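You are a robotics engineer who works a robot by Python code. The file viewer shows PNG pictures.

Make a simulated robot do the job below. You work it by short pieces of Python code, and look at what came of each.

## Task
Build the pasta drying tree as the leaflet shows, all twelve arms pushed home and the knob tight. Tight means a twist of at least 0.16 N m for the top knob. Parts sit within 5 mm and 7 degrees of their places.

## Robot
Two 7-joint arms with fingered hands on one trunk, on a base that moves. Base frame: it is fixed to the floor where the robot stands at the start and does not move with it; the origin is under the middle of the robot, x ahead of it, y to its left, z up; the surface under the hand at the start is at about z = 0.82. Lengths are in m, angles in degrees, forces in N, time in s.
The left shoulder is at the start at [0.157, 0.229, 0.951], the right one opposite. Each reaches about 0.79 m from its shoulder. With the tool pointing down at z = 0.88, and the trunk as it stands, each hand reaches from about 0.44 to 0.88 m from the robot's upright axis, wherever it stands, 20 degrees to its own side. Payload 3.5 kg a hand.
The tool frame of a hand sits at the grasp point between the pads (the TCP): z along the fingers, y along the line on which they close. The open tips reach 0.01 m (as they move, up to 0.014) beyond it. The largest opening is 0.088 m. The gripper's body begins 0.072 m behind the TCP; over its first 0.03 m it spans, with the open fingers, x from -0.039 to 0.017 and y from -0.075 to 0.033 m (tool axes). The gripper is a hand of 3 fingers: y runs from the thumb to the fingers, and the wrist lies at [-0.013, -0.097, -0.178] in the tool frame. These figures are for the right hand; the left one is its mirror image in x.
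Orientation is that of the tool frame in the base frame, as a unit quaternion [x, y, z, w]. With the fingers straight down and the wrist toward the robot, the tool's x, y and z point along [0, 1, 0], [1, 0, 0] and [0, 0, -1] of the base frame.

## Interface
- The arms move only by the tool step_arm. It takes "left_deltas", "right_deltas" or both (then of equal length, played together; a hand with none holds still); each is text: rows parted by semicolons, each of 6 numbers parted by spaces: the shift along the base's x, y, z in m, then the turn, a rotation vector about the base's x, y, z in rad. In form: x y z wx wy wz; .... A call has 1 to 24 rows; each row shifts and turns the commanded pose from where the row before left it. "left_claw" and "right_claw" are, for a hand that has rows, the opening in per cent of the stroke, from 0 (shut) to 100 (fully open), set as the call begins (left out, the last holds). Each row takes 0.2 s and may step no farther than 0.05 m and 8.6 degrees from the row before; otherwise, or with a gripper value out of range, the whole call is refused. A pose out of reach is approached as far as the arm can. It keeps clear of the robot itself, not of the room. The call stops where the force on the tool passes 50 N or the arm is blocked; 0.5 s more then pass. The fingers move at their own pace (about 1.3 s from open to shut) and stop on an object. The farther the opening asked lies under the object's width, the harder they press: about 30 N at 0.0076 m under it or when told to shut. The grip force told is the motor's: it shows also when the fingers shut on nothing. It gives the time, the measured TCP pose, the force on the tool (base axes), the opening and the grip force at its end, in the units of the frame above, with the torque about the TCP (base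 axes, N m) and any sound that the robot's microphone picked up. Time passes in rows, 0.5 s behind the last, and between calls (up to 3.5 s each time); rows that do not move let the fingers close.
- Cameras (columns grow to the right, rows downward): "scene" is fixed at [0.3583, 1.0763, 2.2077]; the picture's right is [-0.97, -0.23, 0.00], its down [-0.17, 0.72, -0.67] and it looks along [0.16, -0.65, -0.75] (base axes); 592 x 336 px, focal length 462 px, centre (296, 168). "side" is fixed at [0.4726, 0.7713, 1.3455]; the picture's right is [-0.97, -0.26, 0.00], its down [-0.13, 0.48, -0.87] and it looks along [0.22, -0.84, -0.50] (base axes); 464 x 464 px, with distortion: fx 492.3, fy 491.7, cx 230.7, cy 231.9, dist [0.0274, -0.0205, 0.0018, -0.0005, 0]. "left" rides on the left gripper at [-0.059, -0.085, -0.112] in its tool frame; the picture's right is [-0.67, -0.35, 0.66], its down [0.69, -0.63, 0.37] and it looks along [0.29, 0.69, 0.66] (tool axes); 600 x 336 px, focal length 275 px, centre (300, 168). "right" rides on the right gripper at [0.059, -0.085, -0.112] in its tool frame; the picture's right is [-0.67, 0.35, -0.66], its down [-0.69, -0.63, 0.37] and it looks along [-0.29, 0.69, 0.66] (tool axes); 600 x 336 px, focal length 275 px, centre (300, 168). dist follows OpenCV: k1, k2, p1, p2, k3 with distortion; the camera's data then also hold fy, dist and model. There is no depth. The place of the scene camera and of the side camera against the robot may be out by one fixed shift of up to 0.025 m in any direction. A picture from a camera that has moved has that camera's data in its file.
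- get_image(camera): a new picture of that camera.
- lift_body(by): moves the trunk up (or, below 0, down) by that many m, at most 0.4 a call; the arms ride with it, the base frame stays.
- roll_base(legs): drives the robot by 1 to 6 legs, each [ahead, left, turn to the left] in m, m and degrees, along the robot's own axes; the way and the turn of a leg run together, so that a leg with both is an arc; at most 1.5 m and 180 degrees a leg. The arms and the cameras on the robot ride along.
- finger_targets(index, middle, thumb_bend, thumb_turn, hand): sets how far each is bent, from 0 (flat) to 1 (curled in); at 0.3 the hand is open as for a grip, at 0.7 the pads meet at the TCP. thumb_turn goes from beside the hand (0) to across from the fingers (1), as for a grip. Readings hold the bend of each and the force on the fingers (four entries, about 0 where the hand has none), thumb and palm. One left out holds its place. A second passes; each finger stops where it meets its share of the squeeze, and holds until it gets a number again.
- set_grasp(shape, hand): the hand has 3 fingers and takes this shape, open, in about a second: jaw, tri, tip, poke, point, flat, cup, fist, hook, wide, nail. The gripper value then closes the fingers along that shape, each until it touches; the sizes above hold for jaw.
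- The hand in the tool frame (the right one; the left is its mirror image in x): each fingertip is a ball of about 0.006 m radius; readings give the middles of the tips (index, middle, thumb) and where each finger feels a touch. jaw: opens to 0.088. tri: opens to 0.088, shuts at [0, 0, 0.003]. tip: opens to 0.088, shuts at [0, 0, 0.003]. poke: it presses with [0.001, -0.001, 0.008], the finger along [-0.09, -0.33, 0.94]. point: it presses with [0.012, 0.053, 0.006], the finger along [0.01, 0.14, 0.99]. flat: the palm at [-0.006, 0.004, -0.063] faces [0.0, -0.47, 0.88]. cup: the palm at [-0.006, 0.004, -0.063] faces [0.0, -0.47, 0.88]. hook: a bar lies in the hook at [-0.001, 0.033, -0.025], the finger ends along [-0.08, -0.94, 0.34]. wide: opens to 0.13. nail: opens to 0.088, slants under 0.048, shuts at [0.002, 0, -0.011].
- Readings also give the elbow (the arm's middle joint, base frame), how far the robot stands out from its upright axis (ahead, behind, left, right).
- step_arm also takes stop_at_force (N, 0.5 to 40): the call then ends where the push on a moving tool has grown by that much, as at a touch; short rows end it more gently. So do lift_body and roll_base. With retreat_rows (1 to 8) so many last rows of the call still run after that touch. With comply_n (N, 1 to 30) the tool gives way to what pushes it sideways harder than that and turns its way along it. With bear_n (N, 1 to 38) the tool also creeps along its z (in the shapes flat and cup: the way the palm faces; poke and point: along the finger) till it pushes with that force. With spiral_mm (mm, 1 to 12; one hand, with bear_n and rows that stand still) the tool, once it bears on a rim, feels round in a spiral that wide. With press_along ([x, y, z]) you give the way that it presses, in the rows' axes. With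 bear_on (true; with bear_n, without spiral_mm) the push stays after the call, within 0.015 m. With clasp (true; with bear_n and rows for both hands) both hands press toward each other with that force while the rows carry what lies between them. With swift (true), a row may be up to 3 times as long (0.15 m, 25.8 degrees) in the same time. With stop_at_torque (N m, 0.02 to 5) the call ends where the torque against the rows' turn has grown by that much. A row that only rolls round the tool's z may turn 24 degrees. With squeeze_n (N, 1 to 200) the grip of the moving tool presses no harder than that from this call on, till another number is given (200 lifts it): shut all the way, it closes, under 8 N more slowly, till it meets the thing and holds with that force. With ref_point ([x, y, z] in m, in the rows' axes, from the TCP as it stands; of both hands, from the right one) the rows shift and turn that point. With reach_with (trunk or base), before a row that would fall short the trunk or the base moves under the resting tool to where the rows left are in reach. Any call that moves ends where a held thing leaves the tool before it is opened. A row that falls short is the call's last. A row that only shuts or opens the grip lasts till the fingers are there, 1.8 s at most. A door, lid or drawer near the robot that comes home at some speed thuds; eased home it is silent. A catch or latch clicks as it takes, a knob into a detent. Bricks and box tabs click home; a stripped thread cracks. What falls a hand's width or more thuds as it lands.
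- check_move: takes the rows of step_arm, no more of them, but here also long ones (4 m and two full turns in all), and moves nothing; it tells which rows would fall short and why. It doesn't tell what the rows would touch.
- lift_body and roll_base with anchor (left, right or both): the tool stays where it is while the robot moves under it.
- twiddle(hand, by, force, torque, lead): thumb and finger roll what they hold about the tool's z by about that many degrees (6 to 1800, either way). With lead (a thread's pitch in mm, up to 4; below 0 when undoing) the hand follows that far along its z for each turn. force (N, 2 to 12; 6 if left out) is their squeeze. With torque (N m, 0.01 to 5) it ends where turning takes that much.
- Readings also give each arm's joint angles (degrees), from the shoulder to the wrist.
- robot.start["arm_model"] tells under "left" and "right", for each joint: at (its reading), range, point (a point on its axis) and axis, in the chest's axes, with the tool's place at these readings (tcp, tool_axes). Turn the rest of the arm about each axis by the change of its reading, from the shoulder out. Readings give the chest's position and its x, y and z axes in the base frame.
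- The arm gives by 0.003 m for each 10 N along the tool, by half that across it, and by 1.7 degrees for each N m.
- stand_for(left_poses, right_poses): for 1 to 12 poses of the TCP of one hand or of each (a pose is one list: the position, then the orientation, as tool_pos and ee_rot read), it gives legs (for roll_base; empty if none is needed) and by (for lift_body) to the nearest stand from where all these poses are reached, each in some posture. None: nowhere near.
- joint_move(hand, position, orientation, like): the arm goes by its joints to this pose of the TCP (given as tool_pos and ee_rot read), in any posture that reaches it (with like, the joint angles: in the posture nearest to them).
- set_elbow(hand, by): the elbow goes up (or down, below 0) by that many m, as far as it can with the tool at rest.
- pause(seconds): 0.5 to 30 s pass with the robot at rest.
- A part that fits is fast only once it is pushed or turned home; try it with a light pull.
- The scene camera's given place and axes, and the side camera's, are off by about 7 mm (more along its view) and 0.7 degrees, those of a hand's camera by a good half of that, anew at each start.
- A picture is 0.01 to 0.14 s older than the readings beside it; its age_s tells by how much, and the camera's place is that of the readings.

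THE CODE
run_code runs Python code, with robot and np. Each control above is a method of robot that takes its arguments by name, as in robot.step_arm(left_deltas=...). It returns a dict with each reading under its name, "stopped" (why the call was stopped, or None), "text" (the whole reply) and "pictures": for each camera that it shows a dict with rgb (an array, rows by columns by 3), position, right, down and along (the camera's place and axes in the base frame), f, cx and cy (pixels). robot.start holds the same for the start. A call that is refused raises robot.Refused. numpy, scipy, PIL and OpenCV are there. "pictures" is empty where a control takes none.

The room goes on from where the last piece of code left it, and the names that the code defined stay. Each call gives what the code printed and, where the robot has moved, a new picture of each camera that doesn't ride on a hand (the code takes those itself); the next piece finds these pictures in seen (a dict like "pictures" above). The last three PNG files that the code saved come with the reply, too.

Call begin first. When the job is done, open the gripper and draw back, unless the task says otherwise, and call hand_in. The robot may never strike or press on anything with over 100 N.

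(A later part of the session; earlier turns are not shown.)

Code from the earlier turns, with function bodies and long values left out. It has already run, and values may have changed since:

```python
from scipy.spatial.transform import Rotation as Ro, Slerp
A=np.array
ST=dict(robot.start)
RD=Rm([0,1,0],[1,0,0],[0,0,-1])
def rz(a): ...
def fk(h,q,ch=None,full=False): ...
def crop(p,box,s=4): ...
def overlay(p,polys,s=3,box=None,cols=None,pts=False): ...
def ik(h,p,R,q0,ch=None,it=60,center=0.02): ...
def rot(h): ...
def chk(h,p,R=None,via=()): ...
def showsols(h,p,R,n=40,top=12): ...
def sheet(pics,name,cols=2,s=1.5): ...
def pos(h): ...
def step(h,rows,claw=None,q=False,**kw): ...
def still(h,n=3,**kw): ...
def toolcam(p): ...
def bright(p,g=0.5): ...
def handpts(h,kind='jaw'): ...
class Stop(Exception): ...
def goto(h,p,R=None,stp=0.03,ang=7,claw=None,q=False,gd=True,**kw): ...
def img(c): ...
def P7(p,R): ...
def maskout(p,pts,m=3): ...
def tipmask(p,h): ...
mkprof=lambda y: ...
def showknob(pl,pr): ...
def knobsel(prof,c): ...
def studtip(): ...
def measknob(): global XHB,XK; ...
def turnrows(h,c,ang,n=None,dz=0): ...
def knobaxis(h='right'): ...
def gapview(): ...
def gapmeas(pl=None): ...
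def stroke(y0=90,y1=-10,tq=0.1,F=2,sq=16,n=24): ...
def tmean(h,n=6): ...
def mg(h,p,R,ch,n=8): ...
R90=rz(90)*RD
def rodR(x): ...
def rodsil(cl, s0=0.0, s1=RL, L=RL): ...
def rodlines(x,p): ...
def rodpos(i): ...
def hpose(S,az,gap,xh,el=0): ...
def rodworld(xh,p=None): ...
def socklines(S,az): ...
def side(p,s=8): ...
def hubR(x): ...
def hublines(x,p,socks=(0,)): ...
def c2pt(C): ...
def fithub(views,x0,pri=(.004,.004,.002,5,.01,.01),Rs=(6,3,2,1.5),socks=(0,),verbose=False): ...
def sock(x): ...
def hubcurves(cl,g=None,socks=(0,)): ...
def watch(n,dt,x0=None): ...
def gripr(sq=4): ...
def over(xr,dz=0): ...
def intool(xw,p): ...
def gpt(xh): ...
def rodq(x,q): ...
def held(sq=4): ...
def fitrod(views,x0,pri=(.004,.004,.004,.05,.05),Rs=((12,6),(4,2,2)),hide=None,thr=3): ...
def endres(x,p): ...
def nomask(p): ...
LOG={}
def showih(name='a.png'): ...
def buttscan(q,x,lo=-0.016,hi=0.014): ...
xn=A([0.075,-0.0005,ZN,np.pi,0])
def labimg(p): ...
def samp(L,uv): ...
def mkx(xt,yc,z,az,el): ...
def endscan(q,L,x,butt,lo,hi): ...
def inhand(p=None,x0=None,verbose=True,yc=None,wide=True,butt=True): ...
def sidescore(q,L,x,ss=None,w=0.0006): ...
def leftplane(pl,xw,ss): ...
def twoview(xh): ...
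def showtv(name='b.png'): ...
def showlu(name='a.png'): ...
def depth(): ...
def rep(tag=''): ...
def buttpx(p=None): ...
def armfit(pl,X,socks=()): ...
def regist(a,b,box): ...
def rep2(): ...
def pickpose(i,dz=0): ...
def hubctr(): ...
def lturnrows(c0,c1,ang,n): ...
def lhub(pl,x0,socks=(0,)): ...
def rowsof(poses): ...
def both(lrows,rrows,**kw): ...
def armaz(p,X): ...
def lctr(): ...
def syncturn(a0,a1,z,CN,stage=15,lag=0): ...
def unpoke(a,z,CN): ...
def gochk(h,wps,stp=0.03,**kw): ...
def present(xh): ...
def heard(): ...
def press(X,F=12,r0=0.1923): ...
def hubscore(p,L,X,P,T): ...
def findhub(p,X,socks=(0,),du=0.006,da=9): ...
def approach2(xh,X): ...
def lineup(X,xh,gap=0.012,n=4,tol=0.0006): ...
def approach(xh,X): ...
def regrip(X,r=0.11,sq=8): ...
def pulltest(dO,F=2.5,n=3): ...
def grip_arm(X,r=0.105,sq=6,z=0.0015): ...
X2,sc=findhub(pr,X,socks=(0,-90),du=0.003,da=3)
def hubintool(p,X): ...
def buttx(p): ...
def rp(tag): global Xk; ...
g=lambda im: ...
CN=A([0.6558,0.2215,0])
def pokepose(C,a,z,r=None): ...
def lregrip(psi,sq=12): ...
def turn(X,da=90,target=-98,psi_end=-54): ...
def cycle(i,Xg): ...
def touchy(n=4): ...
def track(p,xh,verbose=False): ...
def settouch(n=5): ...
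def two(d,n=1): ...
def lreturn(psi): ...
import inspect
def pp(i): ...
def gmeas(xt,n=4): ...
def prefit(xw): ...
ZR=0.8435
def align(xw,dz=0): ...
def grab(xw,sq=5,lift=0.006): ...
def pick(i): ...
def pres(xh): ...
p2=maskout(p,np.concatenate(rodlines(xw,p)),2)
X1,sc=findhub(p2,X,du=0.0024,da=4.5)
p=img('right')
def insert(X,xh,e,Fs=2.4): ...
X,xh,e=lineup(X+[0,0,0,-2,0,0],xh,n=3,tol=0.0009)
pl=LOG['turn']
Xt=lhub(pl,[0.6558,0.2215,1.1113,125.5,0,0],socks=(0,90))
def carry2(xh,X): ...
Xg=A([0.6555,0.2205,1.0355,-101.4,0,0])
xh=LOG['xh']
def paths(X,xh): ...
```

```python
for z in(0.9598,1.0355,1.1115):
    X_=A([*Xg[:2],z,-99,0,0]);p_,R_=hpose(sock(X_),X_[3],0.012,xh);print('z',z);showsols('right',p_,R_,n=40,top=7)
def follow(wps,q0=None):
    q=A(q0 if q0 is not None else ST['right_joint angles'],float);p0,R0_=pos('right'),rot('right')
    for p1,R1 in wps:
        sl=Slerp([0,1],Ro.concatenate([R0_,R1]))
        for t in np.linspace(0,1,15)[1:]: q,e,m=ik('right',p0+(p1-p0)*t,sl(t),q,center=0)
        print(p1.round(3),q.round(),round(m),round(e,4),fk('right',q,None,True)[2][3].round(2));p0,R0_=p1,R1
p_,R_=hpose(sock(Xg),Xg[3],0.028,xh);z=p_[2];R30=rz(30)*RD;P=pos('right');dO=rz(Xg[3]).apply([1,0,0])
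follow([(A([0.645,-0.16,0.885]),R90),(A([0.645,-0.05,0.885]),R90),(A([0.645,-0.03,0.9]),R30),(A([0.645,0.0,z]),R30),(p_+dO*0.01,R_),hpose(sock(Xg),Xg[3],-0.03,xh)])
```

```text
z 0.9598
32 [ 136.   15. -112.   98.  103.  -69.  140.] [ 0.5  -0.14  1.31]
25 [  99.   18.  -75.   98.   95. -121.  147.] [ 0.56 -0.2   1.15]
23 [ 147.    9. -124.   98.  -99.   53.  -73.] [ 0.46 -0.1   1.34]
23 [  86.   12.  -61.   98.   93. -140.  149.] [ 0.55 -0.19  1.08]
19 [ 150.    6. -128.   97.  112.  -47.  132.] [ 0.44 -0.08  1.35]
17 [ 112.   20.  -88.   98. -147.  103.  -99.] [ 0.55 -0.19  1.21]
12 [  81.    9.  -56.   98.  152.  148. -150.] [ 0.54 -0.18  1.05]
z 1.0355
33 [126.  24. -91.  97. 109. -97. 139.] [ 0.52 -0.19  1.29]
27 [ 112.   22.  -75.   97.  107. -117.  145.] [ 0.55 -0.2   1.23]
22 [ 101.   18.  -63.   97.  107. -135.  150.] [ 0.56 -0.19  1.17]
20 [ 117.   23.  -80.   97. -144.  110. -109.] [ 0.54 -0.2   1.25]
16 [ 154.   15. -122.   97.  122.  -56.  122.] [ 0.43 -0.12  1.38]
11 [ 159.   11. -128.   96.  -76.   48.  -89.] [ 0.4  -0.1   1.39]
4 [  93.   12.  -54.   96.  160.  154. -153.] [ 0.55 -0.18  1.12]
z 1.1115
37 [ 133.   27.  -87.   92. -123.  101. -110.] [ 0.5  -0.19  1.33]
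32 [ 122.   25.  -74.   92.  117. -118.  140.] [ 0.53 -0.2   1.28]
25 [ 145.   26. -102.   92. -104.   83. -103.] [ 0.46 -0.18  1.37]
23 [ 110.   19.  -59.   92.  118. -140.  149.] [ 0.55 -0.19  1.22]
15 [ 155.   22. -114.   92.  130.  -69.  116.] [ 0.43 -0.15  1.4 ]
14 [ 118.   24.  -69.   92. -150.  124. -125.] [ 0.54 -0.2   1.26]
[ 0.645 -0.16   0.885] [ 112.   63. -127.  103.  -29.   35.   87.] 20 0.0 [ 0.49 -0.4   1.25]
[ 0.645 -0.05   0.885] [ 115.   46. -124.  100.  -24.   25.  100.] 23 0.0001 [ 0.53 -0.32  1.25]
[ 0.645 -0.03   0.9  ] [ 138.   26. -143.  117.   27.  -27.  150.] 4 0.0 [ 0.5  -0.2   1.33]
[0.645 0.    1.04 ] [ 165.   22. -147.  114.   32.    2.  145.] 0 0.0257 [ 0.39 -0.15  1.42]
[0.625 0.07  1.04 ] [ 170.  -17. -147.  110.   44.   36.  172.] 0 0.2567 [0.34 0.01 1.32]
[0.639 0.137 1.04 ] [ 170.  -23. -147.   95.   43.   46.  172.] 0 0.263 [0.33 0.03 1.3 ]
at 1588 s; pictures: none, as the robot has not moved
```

```python
def paths(X,xh):
    p_,R_=hpose(sock(X),X[3],0.028,xh);pe,Re=hpose(sock(X),X[3],-0.03,xh);dO=rz(X[3]).apply([1,0,0]);P=pos('right').copy()
    w0=(P+[0,0,0.022],rot('right'));w1=(A([0.645,max(P[1],-0.16),0.885]),R90);z=p_[2]
    for u,v,yw in[(0.66,-0.04,0),(0.68,-0.04,0),(0.68,-0.04,-10),(0.70,-0.04,-10),(0.66,-0.04,15),(0.68,-0.03,10)]:
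        Ry=rz(yw)*RD
        print(u,v,yw,chk('right',pe,Re,via=[w0,w1,(A([0.645,-0.05,0.885]),R90),(A([u,v,0.885]),Ry),(A([u,v,z-0.02]),Ry),(p_+dO*0.01,R_),(p_,R_)])[:150])
paths(Xg,xh);print('tier3');paths(Xg+[0,0,0.076,0,0,0],xh)
```

```text
0.66 -0.04 0 right hand would fall short: row 11 (row 11: the arm would meet the robot's body; short by 0.005 m and 0.0 degrees; another posture of the arm reaches
0.68 -0.04 0 right hand would fall short: row 11 (row 11: the arm would meet the robot's body; short by 0.006 m and 0.0 degrees; another posture of the arm reaches
0.68 -0.04 -10 every row is in reach
0.7 -0.04 -10 every row is in reach
0.66 -0.04 15 right hand would fall short: row 10 (row 10: the arm would meet the robot's body; short by 0.005 m and 0.0 degrees; another posture of the arm reaches
0.68 -0.03 10 right hand would fall short: row 11 (row 11: the arm would meet the robot's body; short by 0.006 m and 0.0 degrees; another posture of the arm reaches
tier3
0.66 -0.04 0 every row is in reach
0.68 -0.04 0 every row is in reach
0.68 -0.04 -10 every row is in reach
0.7 -0.04 -10 every row is in reach
0.66 -0.04 15 every row is in reach
0.68 -0.03 10 every row is in reach
at 1588 s; pictures: scene, side
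```

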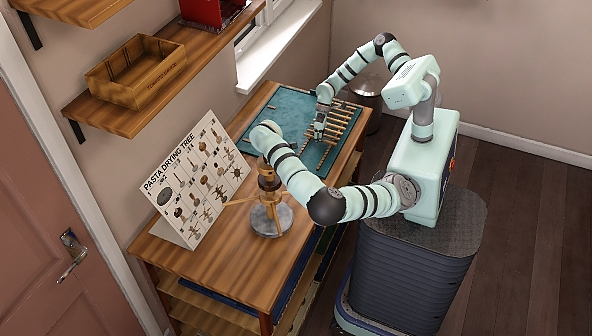

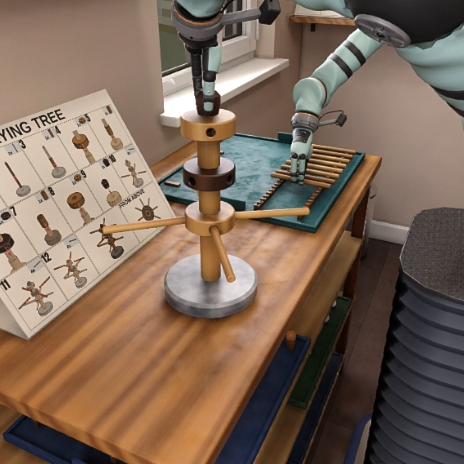

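```python
RY=rz(-10)*RD;PW=A([0.68,-0.045,0.888])
def carry_a(xh):
    yt=LOG['yc'];P=pos('right').copy()
    w0=(P+[0,0,0.024],rot('right'));w1=(A([0.645,-0.06,0.888]),R90);w2=(PW,RY)
    t_=chk('right',*w2,via=[w0,w1])
    if 'every row' not in t_: print(t_);raise Stop('reach')
    goto('right',*w0,stp=0.012,q=True,stop_at_force=4);goto('right',*w1,stp=0.025,q=True)
    if not held(5): raise Stop('hold lost')
    goto('right',*w2,stp=0.02,ang=6,q=True)
    if not held(5): raise Stop('hold lost')
    settouch(4);y2=LOG['yc'];LOG['yc']=0.5*(yt+y2);xh,q=inhand(None,xh,yc=LOG['yc'],wide=False)
    print('  q',A(ST['right_joint angles']).round(),'elbow',A(ST['right_elbow']).round(2))
    if not held(5) or not 0.0026<gpt(xh)[2]<0.0056: raise Stop('unsteady')
    return xh
xh=carry_a(xh)
def chkb(X,xh):
    p_,R_=hpose(sock(X),X[3],0.028,xh);pe,Re=hpose(sock(X),X[3],-0.032,xh);dO=rz(X[3]).apply([1,0,0])
    return chk('right',pe,Re,via=[(A([*PW[:2],p_[2]-0.02]),RY),(p_+dO*0.02,R_),(p_,R_)])
print(chkb(Xg,xh))
```

```text
touch: yc -0.19 az 1.4 z [3.1 2.8 3.1]
in hand: tip [74.9 -0.1  3.5] grip yz [-0.1  3.2] az,el 0.02 -0.18 ends [0.19, 0.06] scores 29.2 3.8 7.8
  q [ 125.   28. -126.  109.   79.  -62.  146.] elbow [ 0.48 -0.32  1.29]
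every row is in reach
at 1597 s; pictures: scene, side
```

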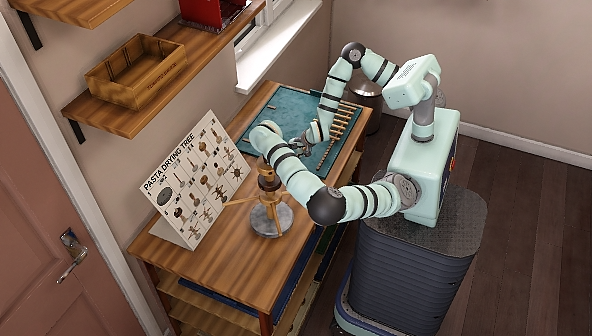

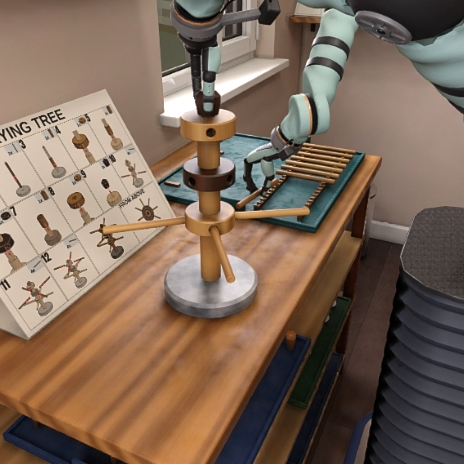

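```python
def carry_b(xh,X):
    p_,R_=hpose(sock(X),X[3],0.028,xh);dO=rz(X[3]).apply([1,0,0]);t_=chkb(X,xh)
    if 'every row' not in t_: print(t_);raise Stop('reach')
    goto('right',A([*PW[:2],p_[2]-0.02]),RY,stp=0.025,q=True)
    if not held(5): raise Stop('hold lost')
    goto('right',p_+dO*0.02,R_,stp=0.018,q=True);goto('right',p_,R_,stp=0.008,stop_at_force=3,q=True)
    y=LOG['yc'];settouch(4);LOG['yc']=(2*y+LOG['yc'])/3;print('  q',A(ST['right_joint angles']).round(),'elbow',A(ST['right_elbow']).round(2))
carry_b(xh,Xg)
p=img('right');xh=track(p,xh,True);p2=maskout(p,np.concatenate(rodlines(rodworld(xh,p),p)),2);X2,sc=findhub(p2,Xg);LOG['lu']=(X2,xh,p2);print(X2,sc);showlu()
```

```text
touch: yc -0.11 az -1.0 z [3.  3.2 2.8]
  q [ 147.   20. -113.  100.  118.  -71.  135.] elbow [ 0.43 -0.23  1.37]
  track: no-butt [75.   1.6  3.8] butt [75.   2.4  4.9] [0.52, 0.14] score 6.2 used
[   0.6543    0.2201    1.0358 -102.3642    0.0024   -0.0023] (np.float64(5.19), np.float64(5.94))
at 1603 s; pictures: scene, side, a.png
```

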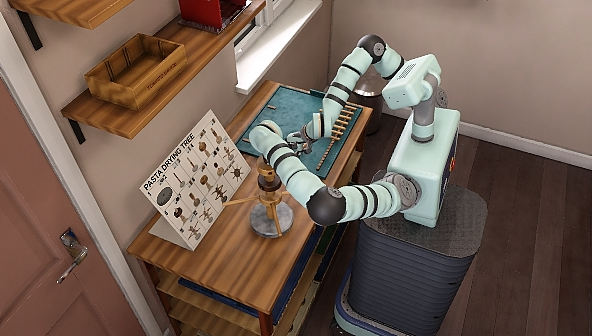

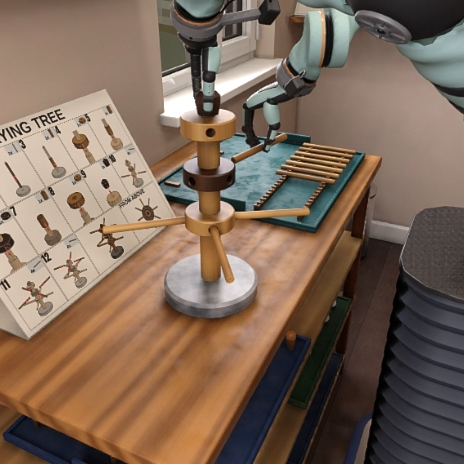

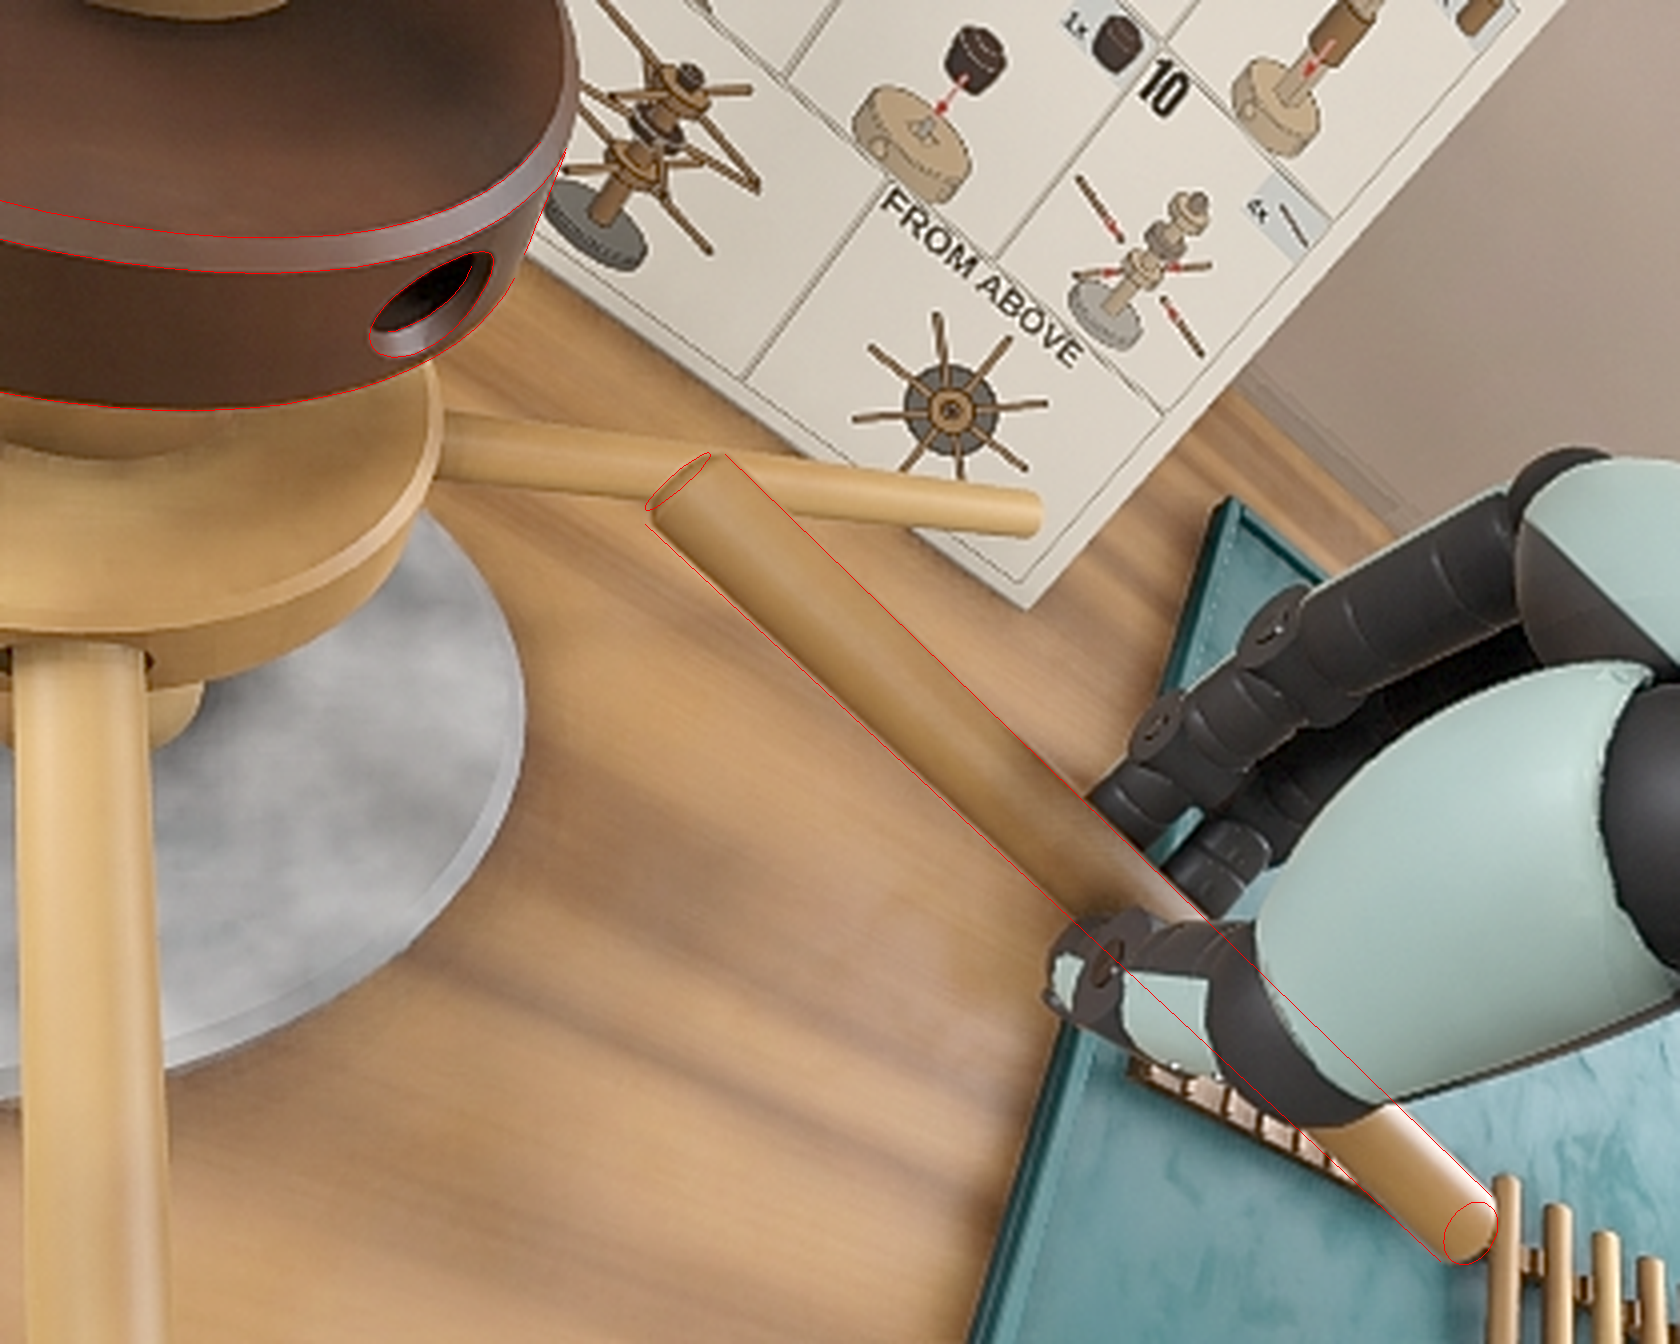

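```python
pl=img('left');xw=rodworld(xh,p)
i1=overlay(bright(pl,0.7),rodlines(xw,pl)+hublines(X2,pl),4,box=(300,40,560,300),cols=['red'])
from PIL import ImageOps
i2=ImageOps.autocontrast(crop(p,(150,100,280,230),8),cutoff=1)
sheet([i1,i2],'a.png',s=1)
```

```text
at 1603 s; pictures: none, as the robot has not moved
```

```python
sheet([i1,i2],'c1.png',s=1)
import os;print(os.path.abspath('c1.png'),os.listdir('.')[:20])
```

```text
/workdir/runs/start0/c1.png ['now.json', '.link', 'r.png', 'lv2.png', 'lr1.png', '.new', 'a.png', 'lr0.png', '.mark', 'c.png', 's.png', '.shown', 'l.png', 'lv1.png', 'printed.txt', 'c1.png', 'lv0.png', 'pics', 'lr2.png', 'b.png']
at 1603 s; pictures: none, as the robot has not moved
```

View /workdir/runs/start0/c1.png

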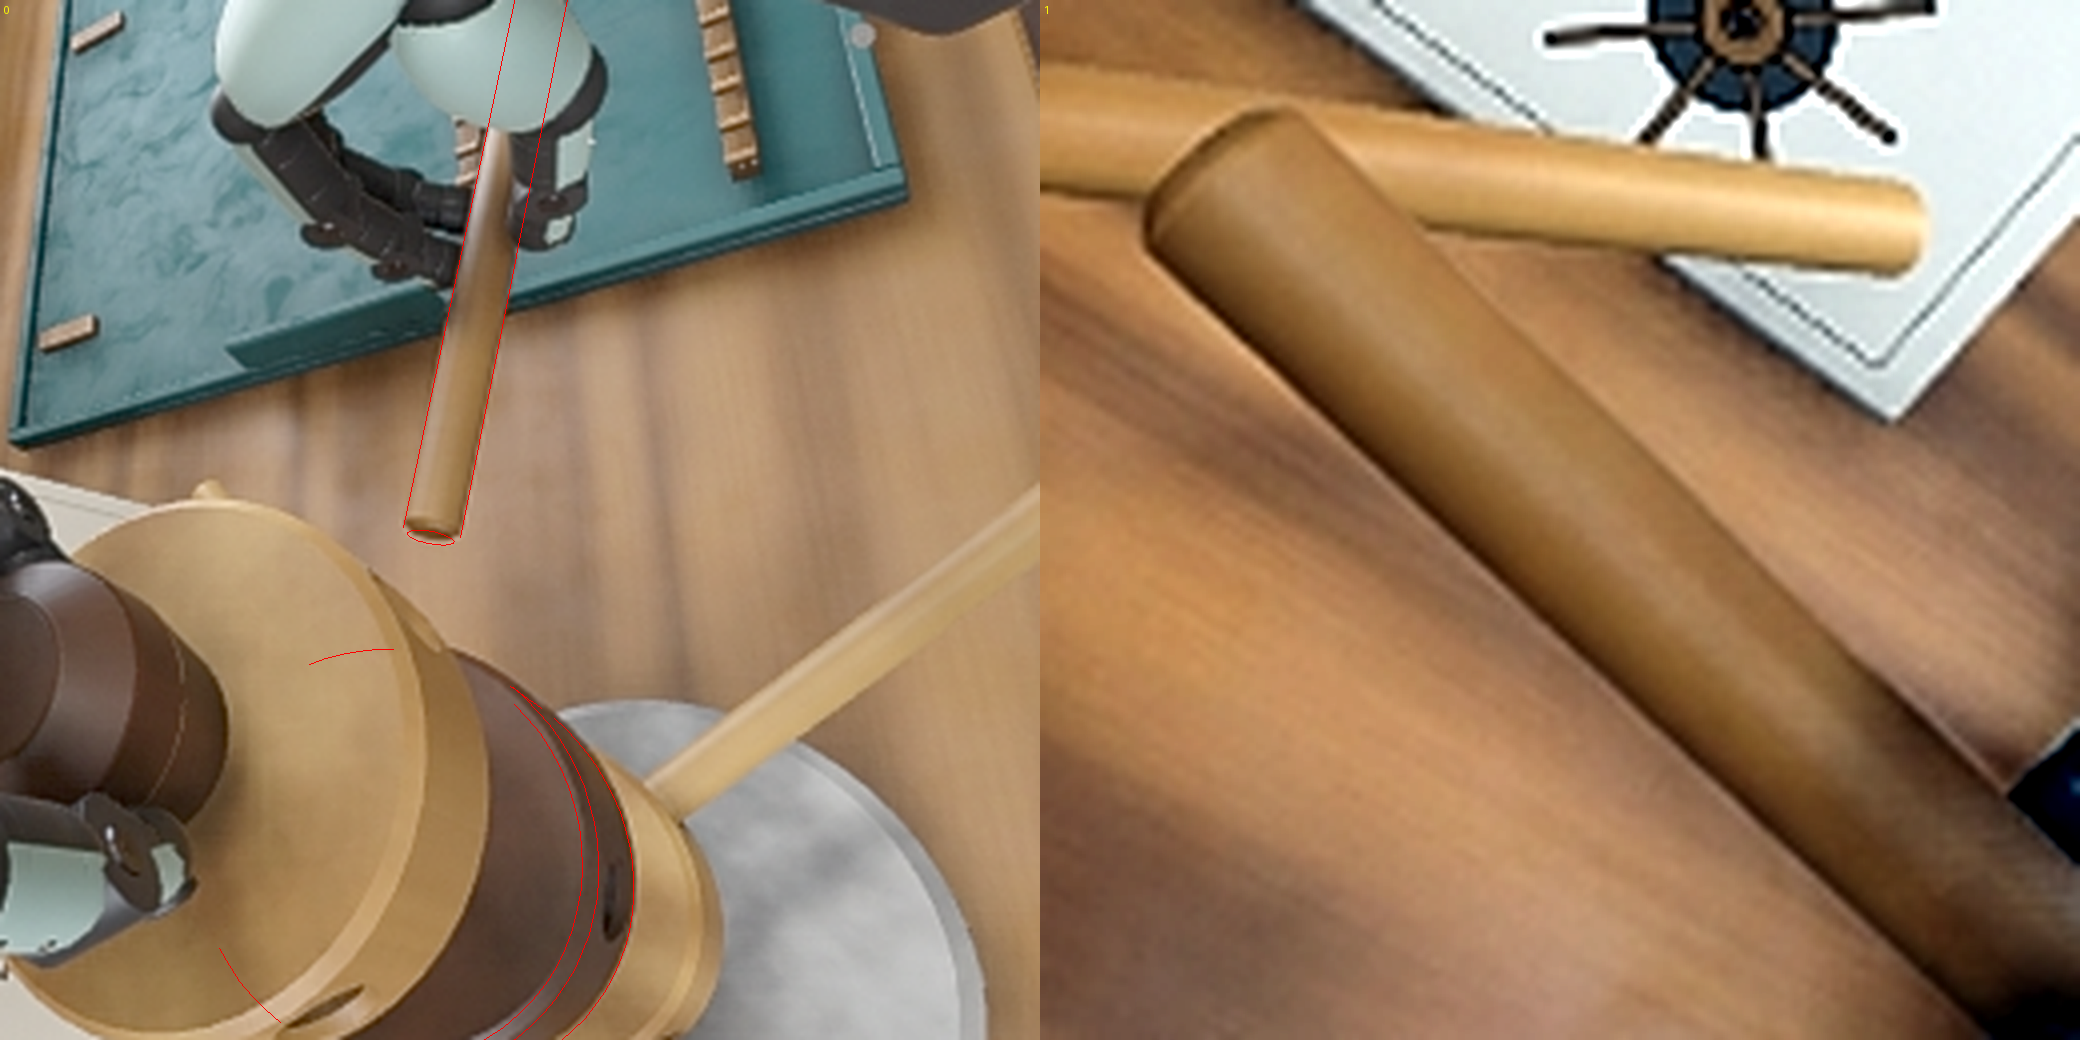

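```python
X,xh,e=approach2(xh,X2);LOG['state']=(X,xh,e)
print(chk('right',pos('right')-hubR(X).apply([0.042,0,0])))
insert(X,xh,e)
sheet([bright(LOG[k],0.7) for k in('in','home','after')],'a.png',cols=2,s=1.3)
```

```text
hub [   0.6543    0.2201    1.0359 -102.3882] moved [-0.1 -0.   0.1] -0.0 (np.float64(5.38), np.float64(6.1))
  hub [   0.6536    0.2199    1.036  -102.4523] tip (gap,side,up) [11.9  0.5 -1.2] angles [0.2 0.5] in hand [75.   2.4  5.3] grip z 3.6 (np.float64(5.64), np.float64(6.06))
  hub [   0.6542    0.22      1.0365 -102.5364] tip (gap,side,up) [12.1 -0.4 -1.8] angles [0.5 0.9] in hand [75.   2.2  5.8] grip z 3.7 (np.float64(5.53), np.float64(5.91))
  hub [   0.6546    0.2201    1.0356 -102.5957] tip (gap,side,up) [12.6 -0.2 -0.1] angles [0.  0.3] in hand [75.   2.3  5.9] grip z 3.7 (np.float64(5.47), np.float64(6.14))
every row is in reach
  in depth 7.0 Fax 0.4 F [ 0.3 -0.5  0.3] left [-0.7 -0.3 -0.7] [2.6, 3.1, 5.5] []
  slide depth 20.3 Fax 0.3 F [-0.3 -0.3  0.4] left [ 0.5  0.8 -0.7] [2.5, 3.0, 5.6] []
  push depth 21.9 Fax 0.5 F [-0.  -0.5  0.1] left [-0.2 -0.6 -1.7] [3.7, 2.4, 5.6] []
  push depth 23.4 Fax 0.7 F [ 0.6 -0.8 -0.2] left [-0.4 -0.7 -1.6] [3.7, 2.4, 5.6] []
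  push depth 25.2 Fax 4.5 F [-0.9 -4.4  0.4] left [ 1.4  1.9 -1.4] [3.3, 1.9, 4.9] []
at 1617 s; pictures: scene, side, a.png
```

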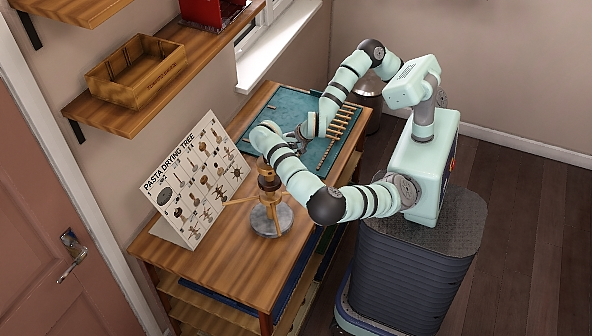

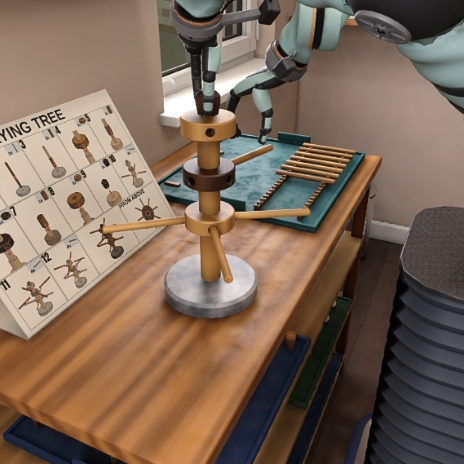

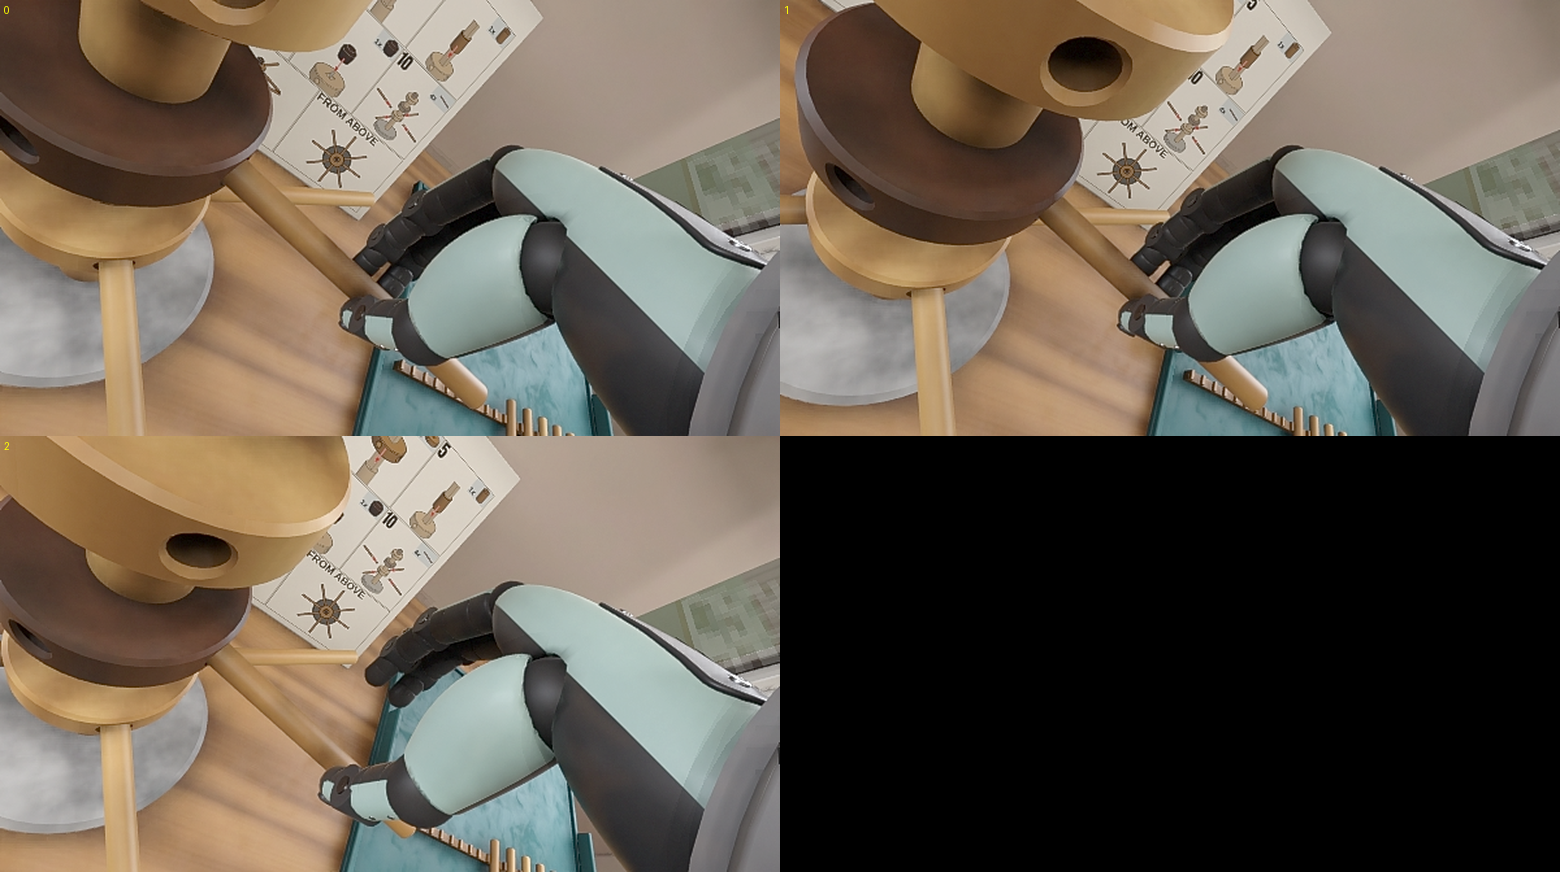

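```python
def arcchk(X,a1=-7.5):
    z=X[2];a=X[3]-7;p_,R_=pokepose(CN,a,z);dO=rz(X[3]).apply([1,0,0])
    W=[(p_+dO*0.02+[0,0,0.05],R_)]+[pokepose(CN,b,z) for b in np.linspace(a,a1,8)]
    return chk('right',*W[-1],via=W[:-1])
t_=arcchk(X);print(t_)
if 'every row' in t_:
    turn(X)
    pl=LOG['turn'];Xt=lhub(pl,[0.6558,0.2215,1.1113,124.5,0,0],socks=(0,90));print(Xt)
    overlay(bright(pl,0.7),hublines(Xt,pl),2,cols=['red']).save('a.png')
```

```text
every row is in reach
  left grip: open 0.0275 F [-0.1 -0.8  0.6] T [ 0.02 -0.02  0.03]
  bearing at -96.1 [-4.1  0.1 -0.3] left T [-0.01 -0.04  0.02]
  a -78 F [-4.5 -2.  -0.2] left F [3.4 3.2 0. ] T [ 0.03 -0.03 -0.04] yaw -122.8 open 0.0258  []
  a -60 F [-3.8 -3.8  0.2] left F [ 2.2  2.4 -1. ] T [-0.    0.01 -0.01] yaw -104.8 open 0.0257  []
  a -42 F [-2.8 -3.6 -0.3] left F [ 1.7  2.4 -0.1] T [-0.02  0.02  0.  ] yaw -86.5 open 0.0261  []
  a -24 F [-2.1 -3.6  0.4] left F [-0.4  2.9  0.4] T [-0.04  0.01 -0.07] yaw -68.9 open 0.0262  []
  a -8 F [-0.4 -3.8  0.5] left F [-0.5  2.5 -0.8] T [ 0.   -0.02 -0.04] yaw -52.1 open 0.0261  []
[  0.6582   0.2189   1.1066 119.7415  -0.0046  -0.1007]
at 1656 s; pictures: scene, side, a.png
```

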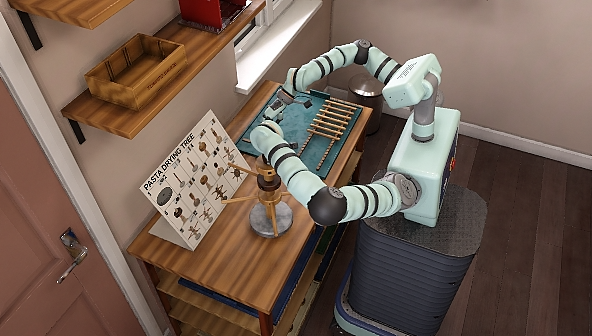

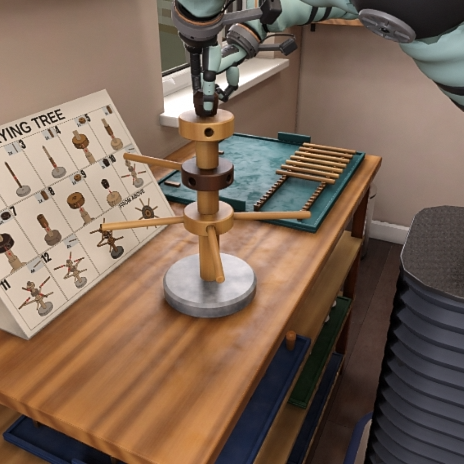

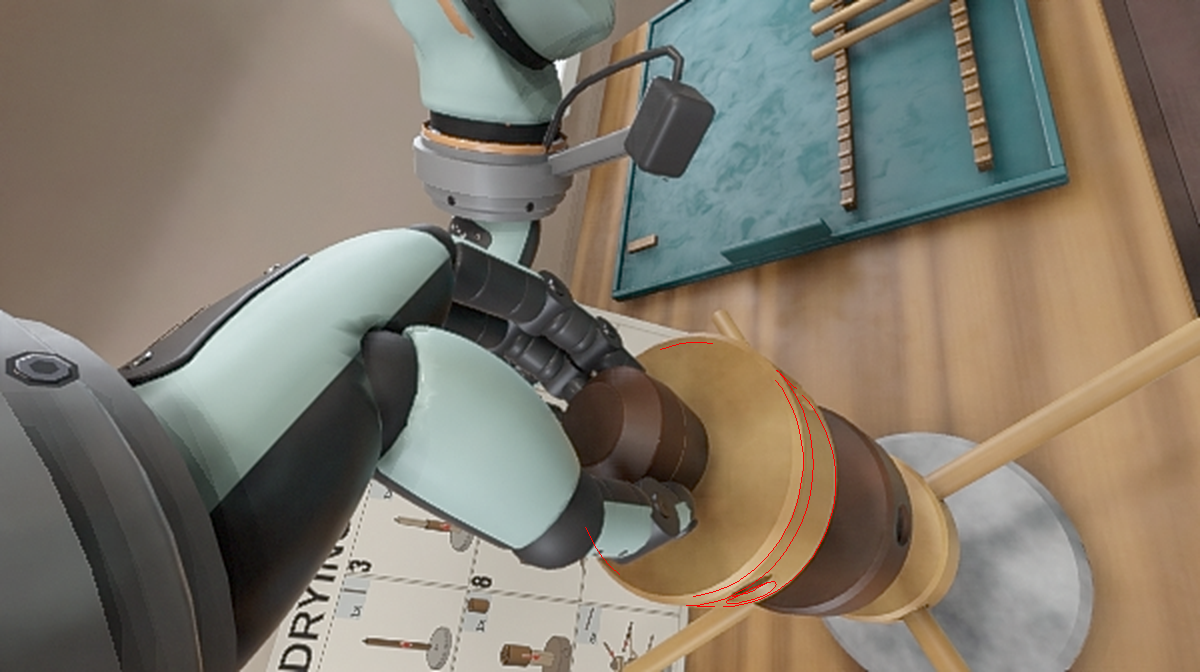

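```python
def fetch(i,Xg):
    xh=pick(i);xh=carry_a(xh);carry_b(xh,Xg);LOG['xhw']=xh
    X,xh,e=approach2(xh,Xg);LOG['state']=(X,xh,e);showlu();return X,xh,e
def showlu(name='a.png'):
    X,xh,p=LOG['lu'];overlay(bright(p,0.7),hublines(X,p)+rodlines(rodworld(xh,p),p),3,box=(0,0,420,336),cols=['red']).save(name)
X,xh,e=fetch(5,A([0.6555,0.2205,1.0358,-101.5,0,0]))
```

```text
rod 5 off mm [-1.5 -0.8  0. ] 0.41 [0.34, 0.07]
  before closing: off mm [-0.7 -0.4  0.7] ends [0.32, 0.75]
  before closing: off mm [0.6 0.3 0.2] ends [0.2, 0.41]
  grip: TCP z 0.8479 touch z [2.8 3.4 3.3] yc 0.6 image z 4.7 tip [75.7  0.7  5.6] az,el [ 0.1 -0.7] [2.1, 0.19] [2.2, 2.7, 4.4]
  grip: TCP z 0.8532 touch z [3.  3.3 2.6] yc 0.0 image z 4.1 tip [75.5  0.8  5.5] az,el [ 0.6 -1. ] [1.53, 0.21] [2.4, 2.4, 4.7]
  touch: yc -0.02 az 1.8 z [3.3 3.7 4.2]
in hand: tip [74.3  1.5  3.5] grip yz [-0.   5.4] az,el 1.17 1.45 ends [0.18, 0.11] scores 27.0 2.3 11.5
  q [  93.   39.  -88.  110.   79. -101.  139.] elbow [ 0.48 -0.41  1.15]
  touch: yc -0.28 az 2.8 z [4.2 3.  4.2]
  q [ 122.   24.  -85.   99.  113. -111.  147.] elbow [ 0.49 -0.29  1.28]
  track: no-butt [75.5  0.5  4.2] butt [75.5  2.8  7.4] [0.31, 1.11] score 4.8 NOT used
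  hub [  0.657    0.22     1.0364 -98.1024] moved [ 1.5 -0.5  0.6] 3.4 (np.float64(5.66), np.float64(5.99))
  track: no-butt [75.5  0.5  4.1] butt [75.5  2.5  7.2] [2.69, 0.15] score 8.5 used
  hub [  0.6566   0.2204   1.0355 -97.9224] tip (gap,side,up) [12.5  1.9 -2.7] angles [-1.3  2.7] in hand [75.5  2.5  7.2] grip z 6.0 (np.float64(5.3), np.float64(5.79))
  hub [  0.6571   0.2206   1.0358 -98.3545] tip (gap,side,up) [13.3  0.7 -0.4] angles [-0.   0.1] in hand [75.5  2.5  7.1] grip z 6.0 (np.float64(5.57), np.float64(5.95))
at 1692 s; pictures: scene, side, a.png
```

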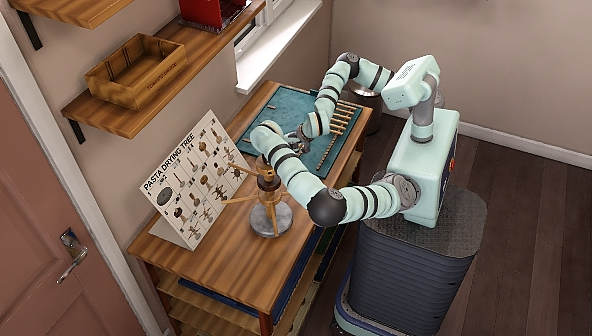

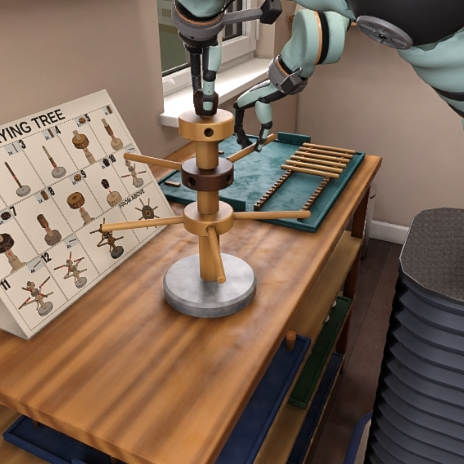

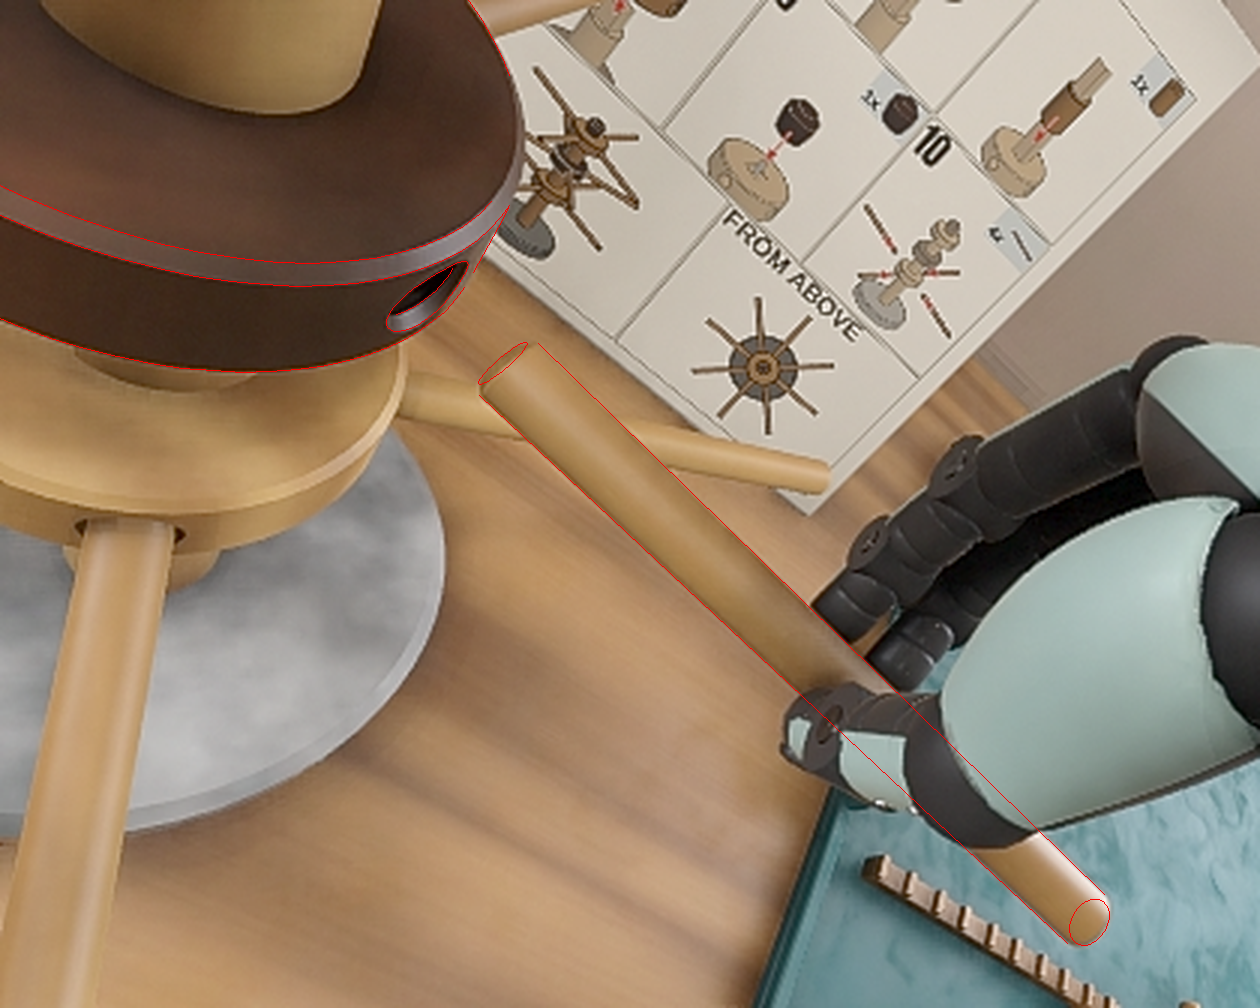

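```python
insert(X,xh,e)
sheet([bright(LOG[k],0.7) for k in('home','after')],'a.png',cols=2,s=1.3)
```

```text
in depth 7.4 Fax 0.7 F [-0.1 -0.7  0.1] left [-0.2  0.7  0.2] [2.1, 2.3, 4.1] []
  slide depth 21.0 Fax 0.4 F [-0.5 -0.3 -0.1] left [-0.6 -0.  -0.4] [1.7, 2.1, 3.7] []
  push depth 22.5 Fax -0.0 F [ 0.7 -0.1 -0.3] left [0.5 0.1 0.1] [1.8, 2.0, 3.6] []
  push depth 23.9 Fax -0.3 F [ 0.3  0.3 -0.5] left [0.1 0.1 0.1] [1.9, 2.1, 3.8] []
  push depth 24.9 Fax 1.6 F [ 0.6 -1.7  0.6] left [0.4 1.7 0.1] [2.0, 1.9, 4.0] []
  push depth 26.1 Fax 2.8 F [ 0.9 -3.   0.9] left [ 0.1  2.4 -0.6] [2.1, 1.7, 3.8] []
at 1705 s; pictures: scene, side, a.png
```

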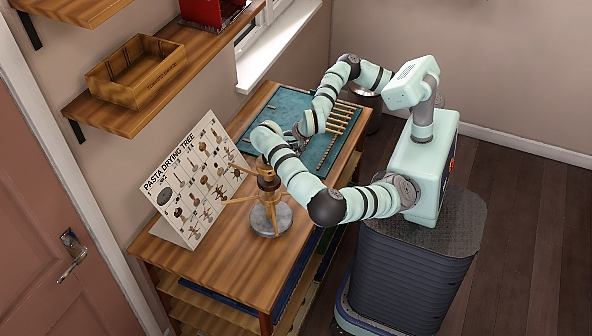

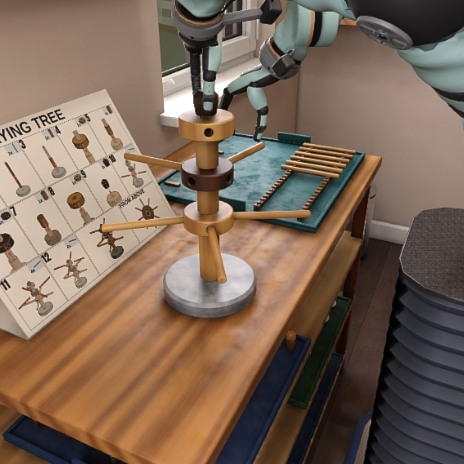

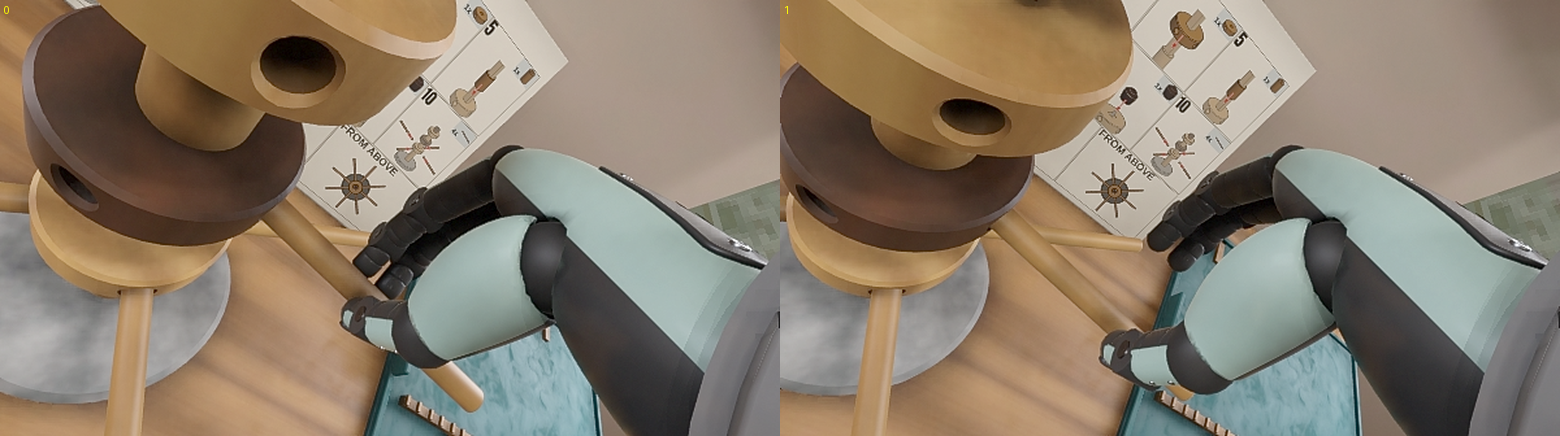

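```python
ZN=0.0038
def grab(xw,sq=5,lift=0.006):
    dz=0
    for k in range(8):
        x_,xt=align(xw,dz);z_pre=gpt(xt)[2];gripr(sq)
        if held(sq):
            xh,yc,tz=gmeas(xt,3);z=0.6*gpt(xh)[2]+0.4*(pos('right')[2]-ZR)
            if 0.0031<z<0.0043 and 0.002<tz<0.0037:
                step('right',[[0,0,lift/3,0,0,0]]*3,stop_at_force=5,q=True)
                if held(sq):
                    xh,yc2,tz=gmeas(xh,4)
                    if held(sq) and 0.0027<gpt(xh)[2]<0.0046 and endres(xh,toolcam(LOG['ih']))[1]<0.8: return xh,0.4*yc+0.6*yc2
                print('  bad after lift');step('right',[[0,0,-lift/3,0,0,0]]*2,stop_at_force=3,q=True)
            else: dz=float(np.clip(dz+0.3*((0.0037-z)-(ZN+dz-z_pre)),-0.001,0.001))
        still('right',2,claw=26,q=True)
        p_,R_=over(np.r_[x_[:2],ZR+dz+ZN-xn[2],x_[3:]],0)
        if np.linalg.norm(p_-pos('right'))>0.002: goto('right',p_,R_,stp=0.004,stop_at_force=3,q=True)
    raise Stop('no good grip')
t_=arcchk(X);print(t_)
if 'every row' in t_: turn(X)
```

```text
every row is in reach
  left grip: open 0.0276 F [-1.2 -0.9  0.2] T [-0.01 -0.   -0.04]
  bearing at -93.4 [-4.5 -0.2 -0.8] left T [-0.02  0.02  0.05]
  a -75 F [-4.5 -2.4  0.5] left F [1.6 1.9 0.5] T [0.01 0.   0.02] yaw -122.8 open 0.0273  []
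  a -57 F [-4.3 -1.4  1. ] left F [3.  1.5 0.6] T [0.01 0.04 0.  ] yaw -104.8 open 0.0263  []
  a -39 F [-2.2 -3.4 -0.6] left F [0.8 3.2 0.3] T [ 0.02  0.   -0.03] yaw -87.1 open 0.0258  []
  a -21 F [-1.6 -4.4 -0.4] left F [ 2.   2.9 -0.4] T [-0.02 -0.02  0.01] yaw -69.2 open 0.0259  []
  a -8 F [ 0.3 -4.   0.1] left F [-1.   3.4 -0.2] T [-0.03 -0.03  0.01] yaw -55.1 open 0.0253  []
at 1742 s; pictures: scene, side
```

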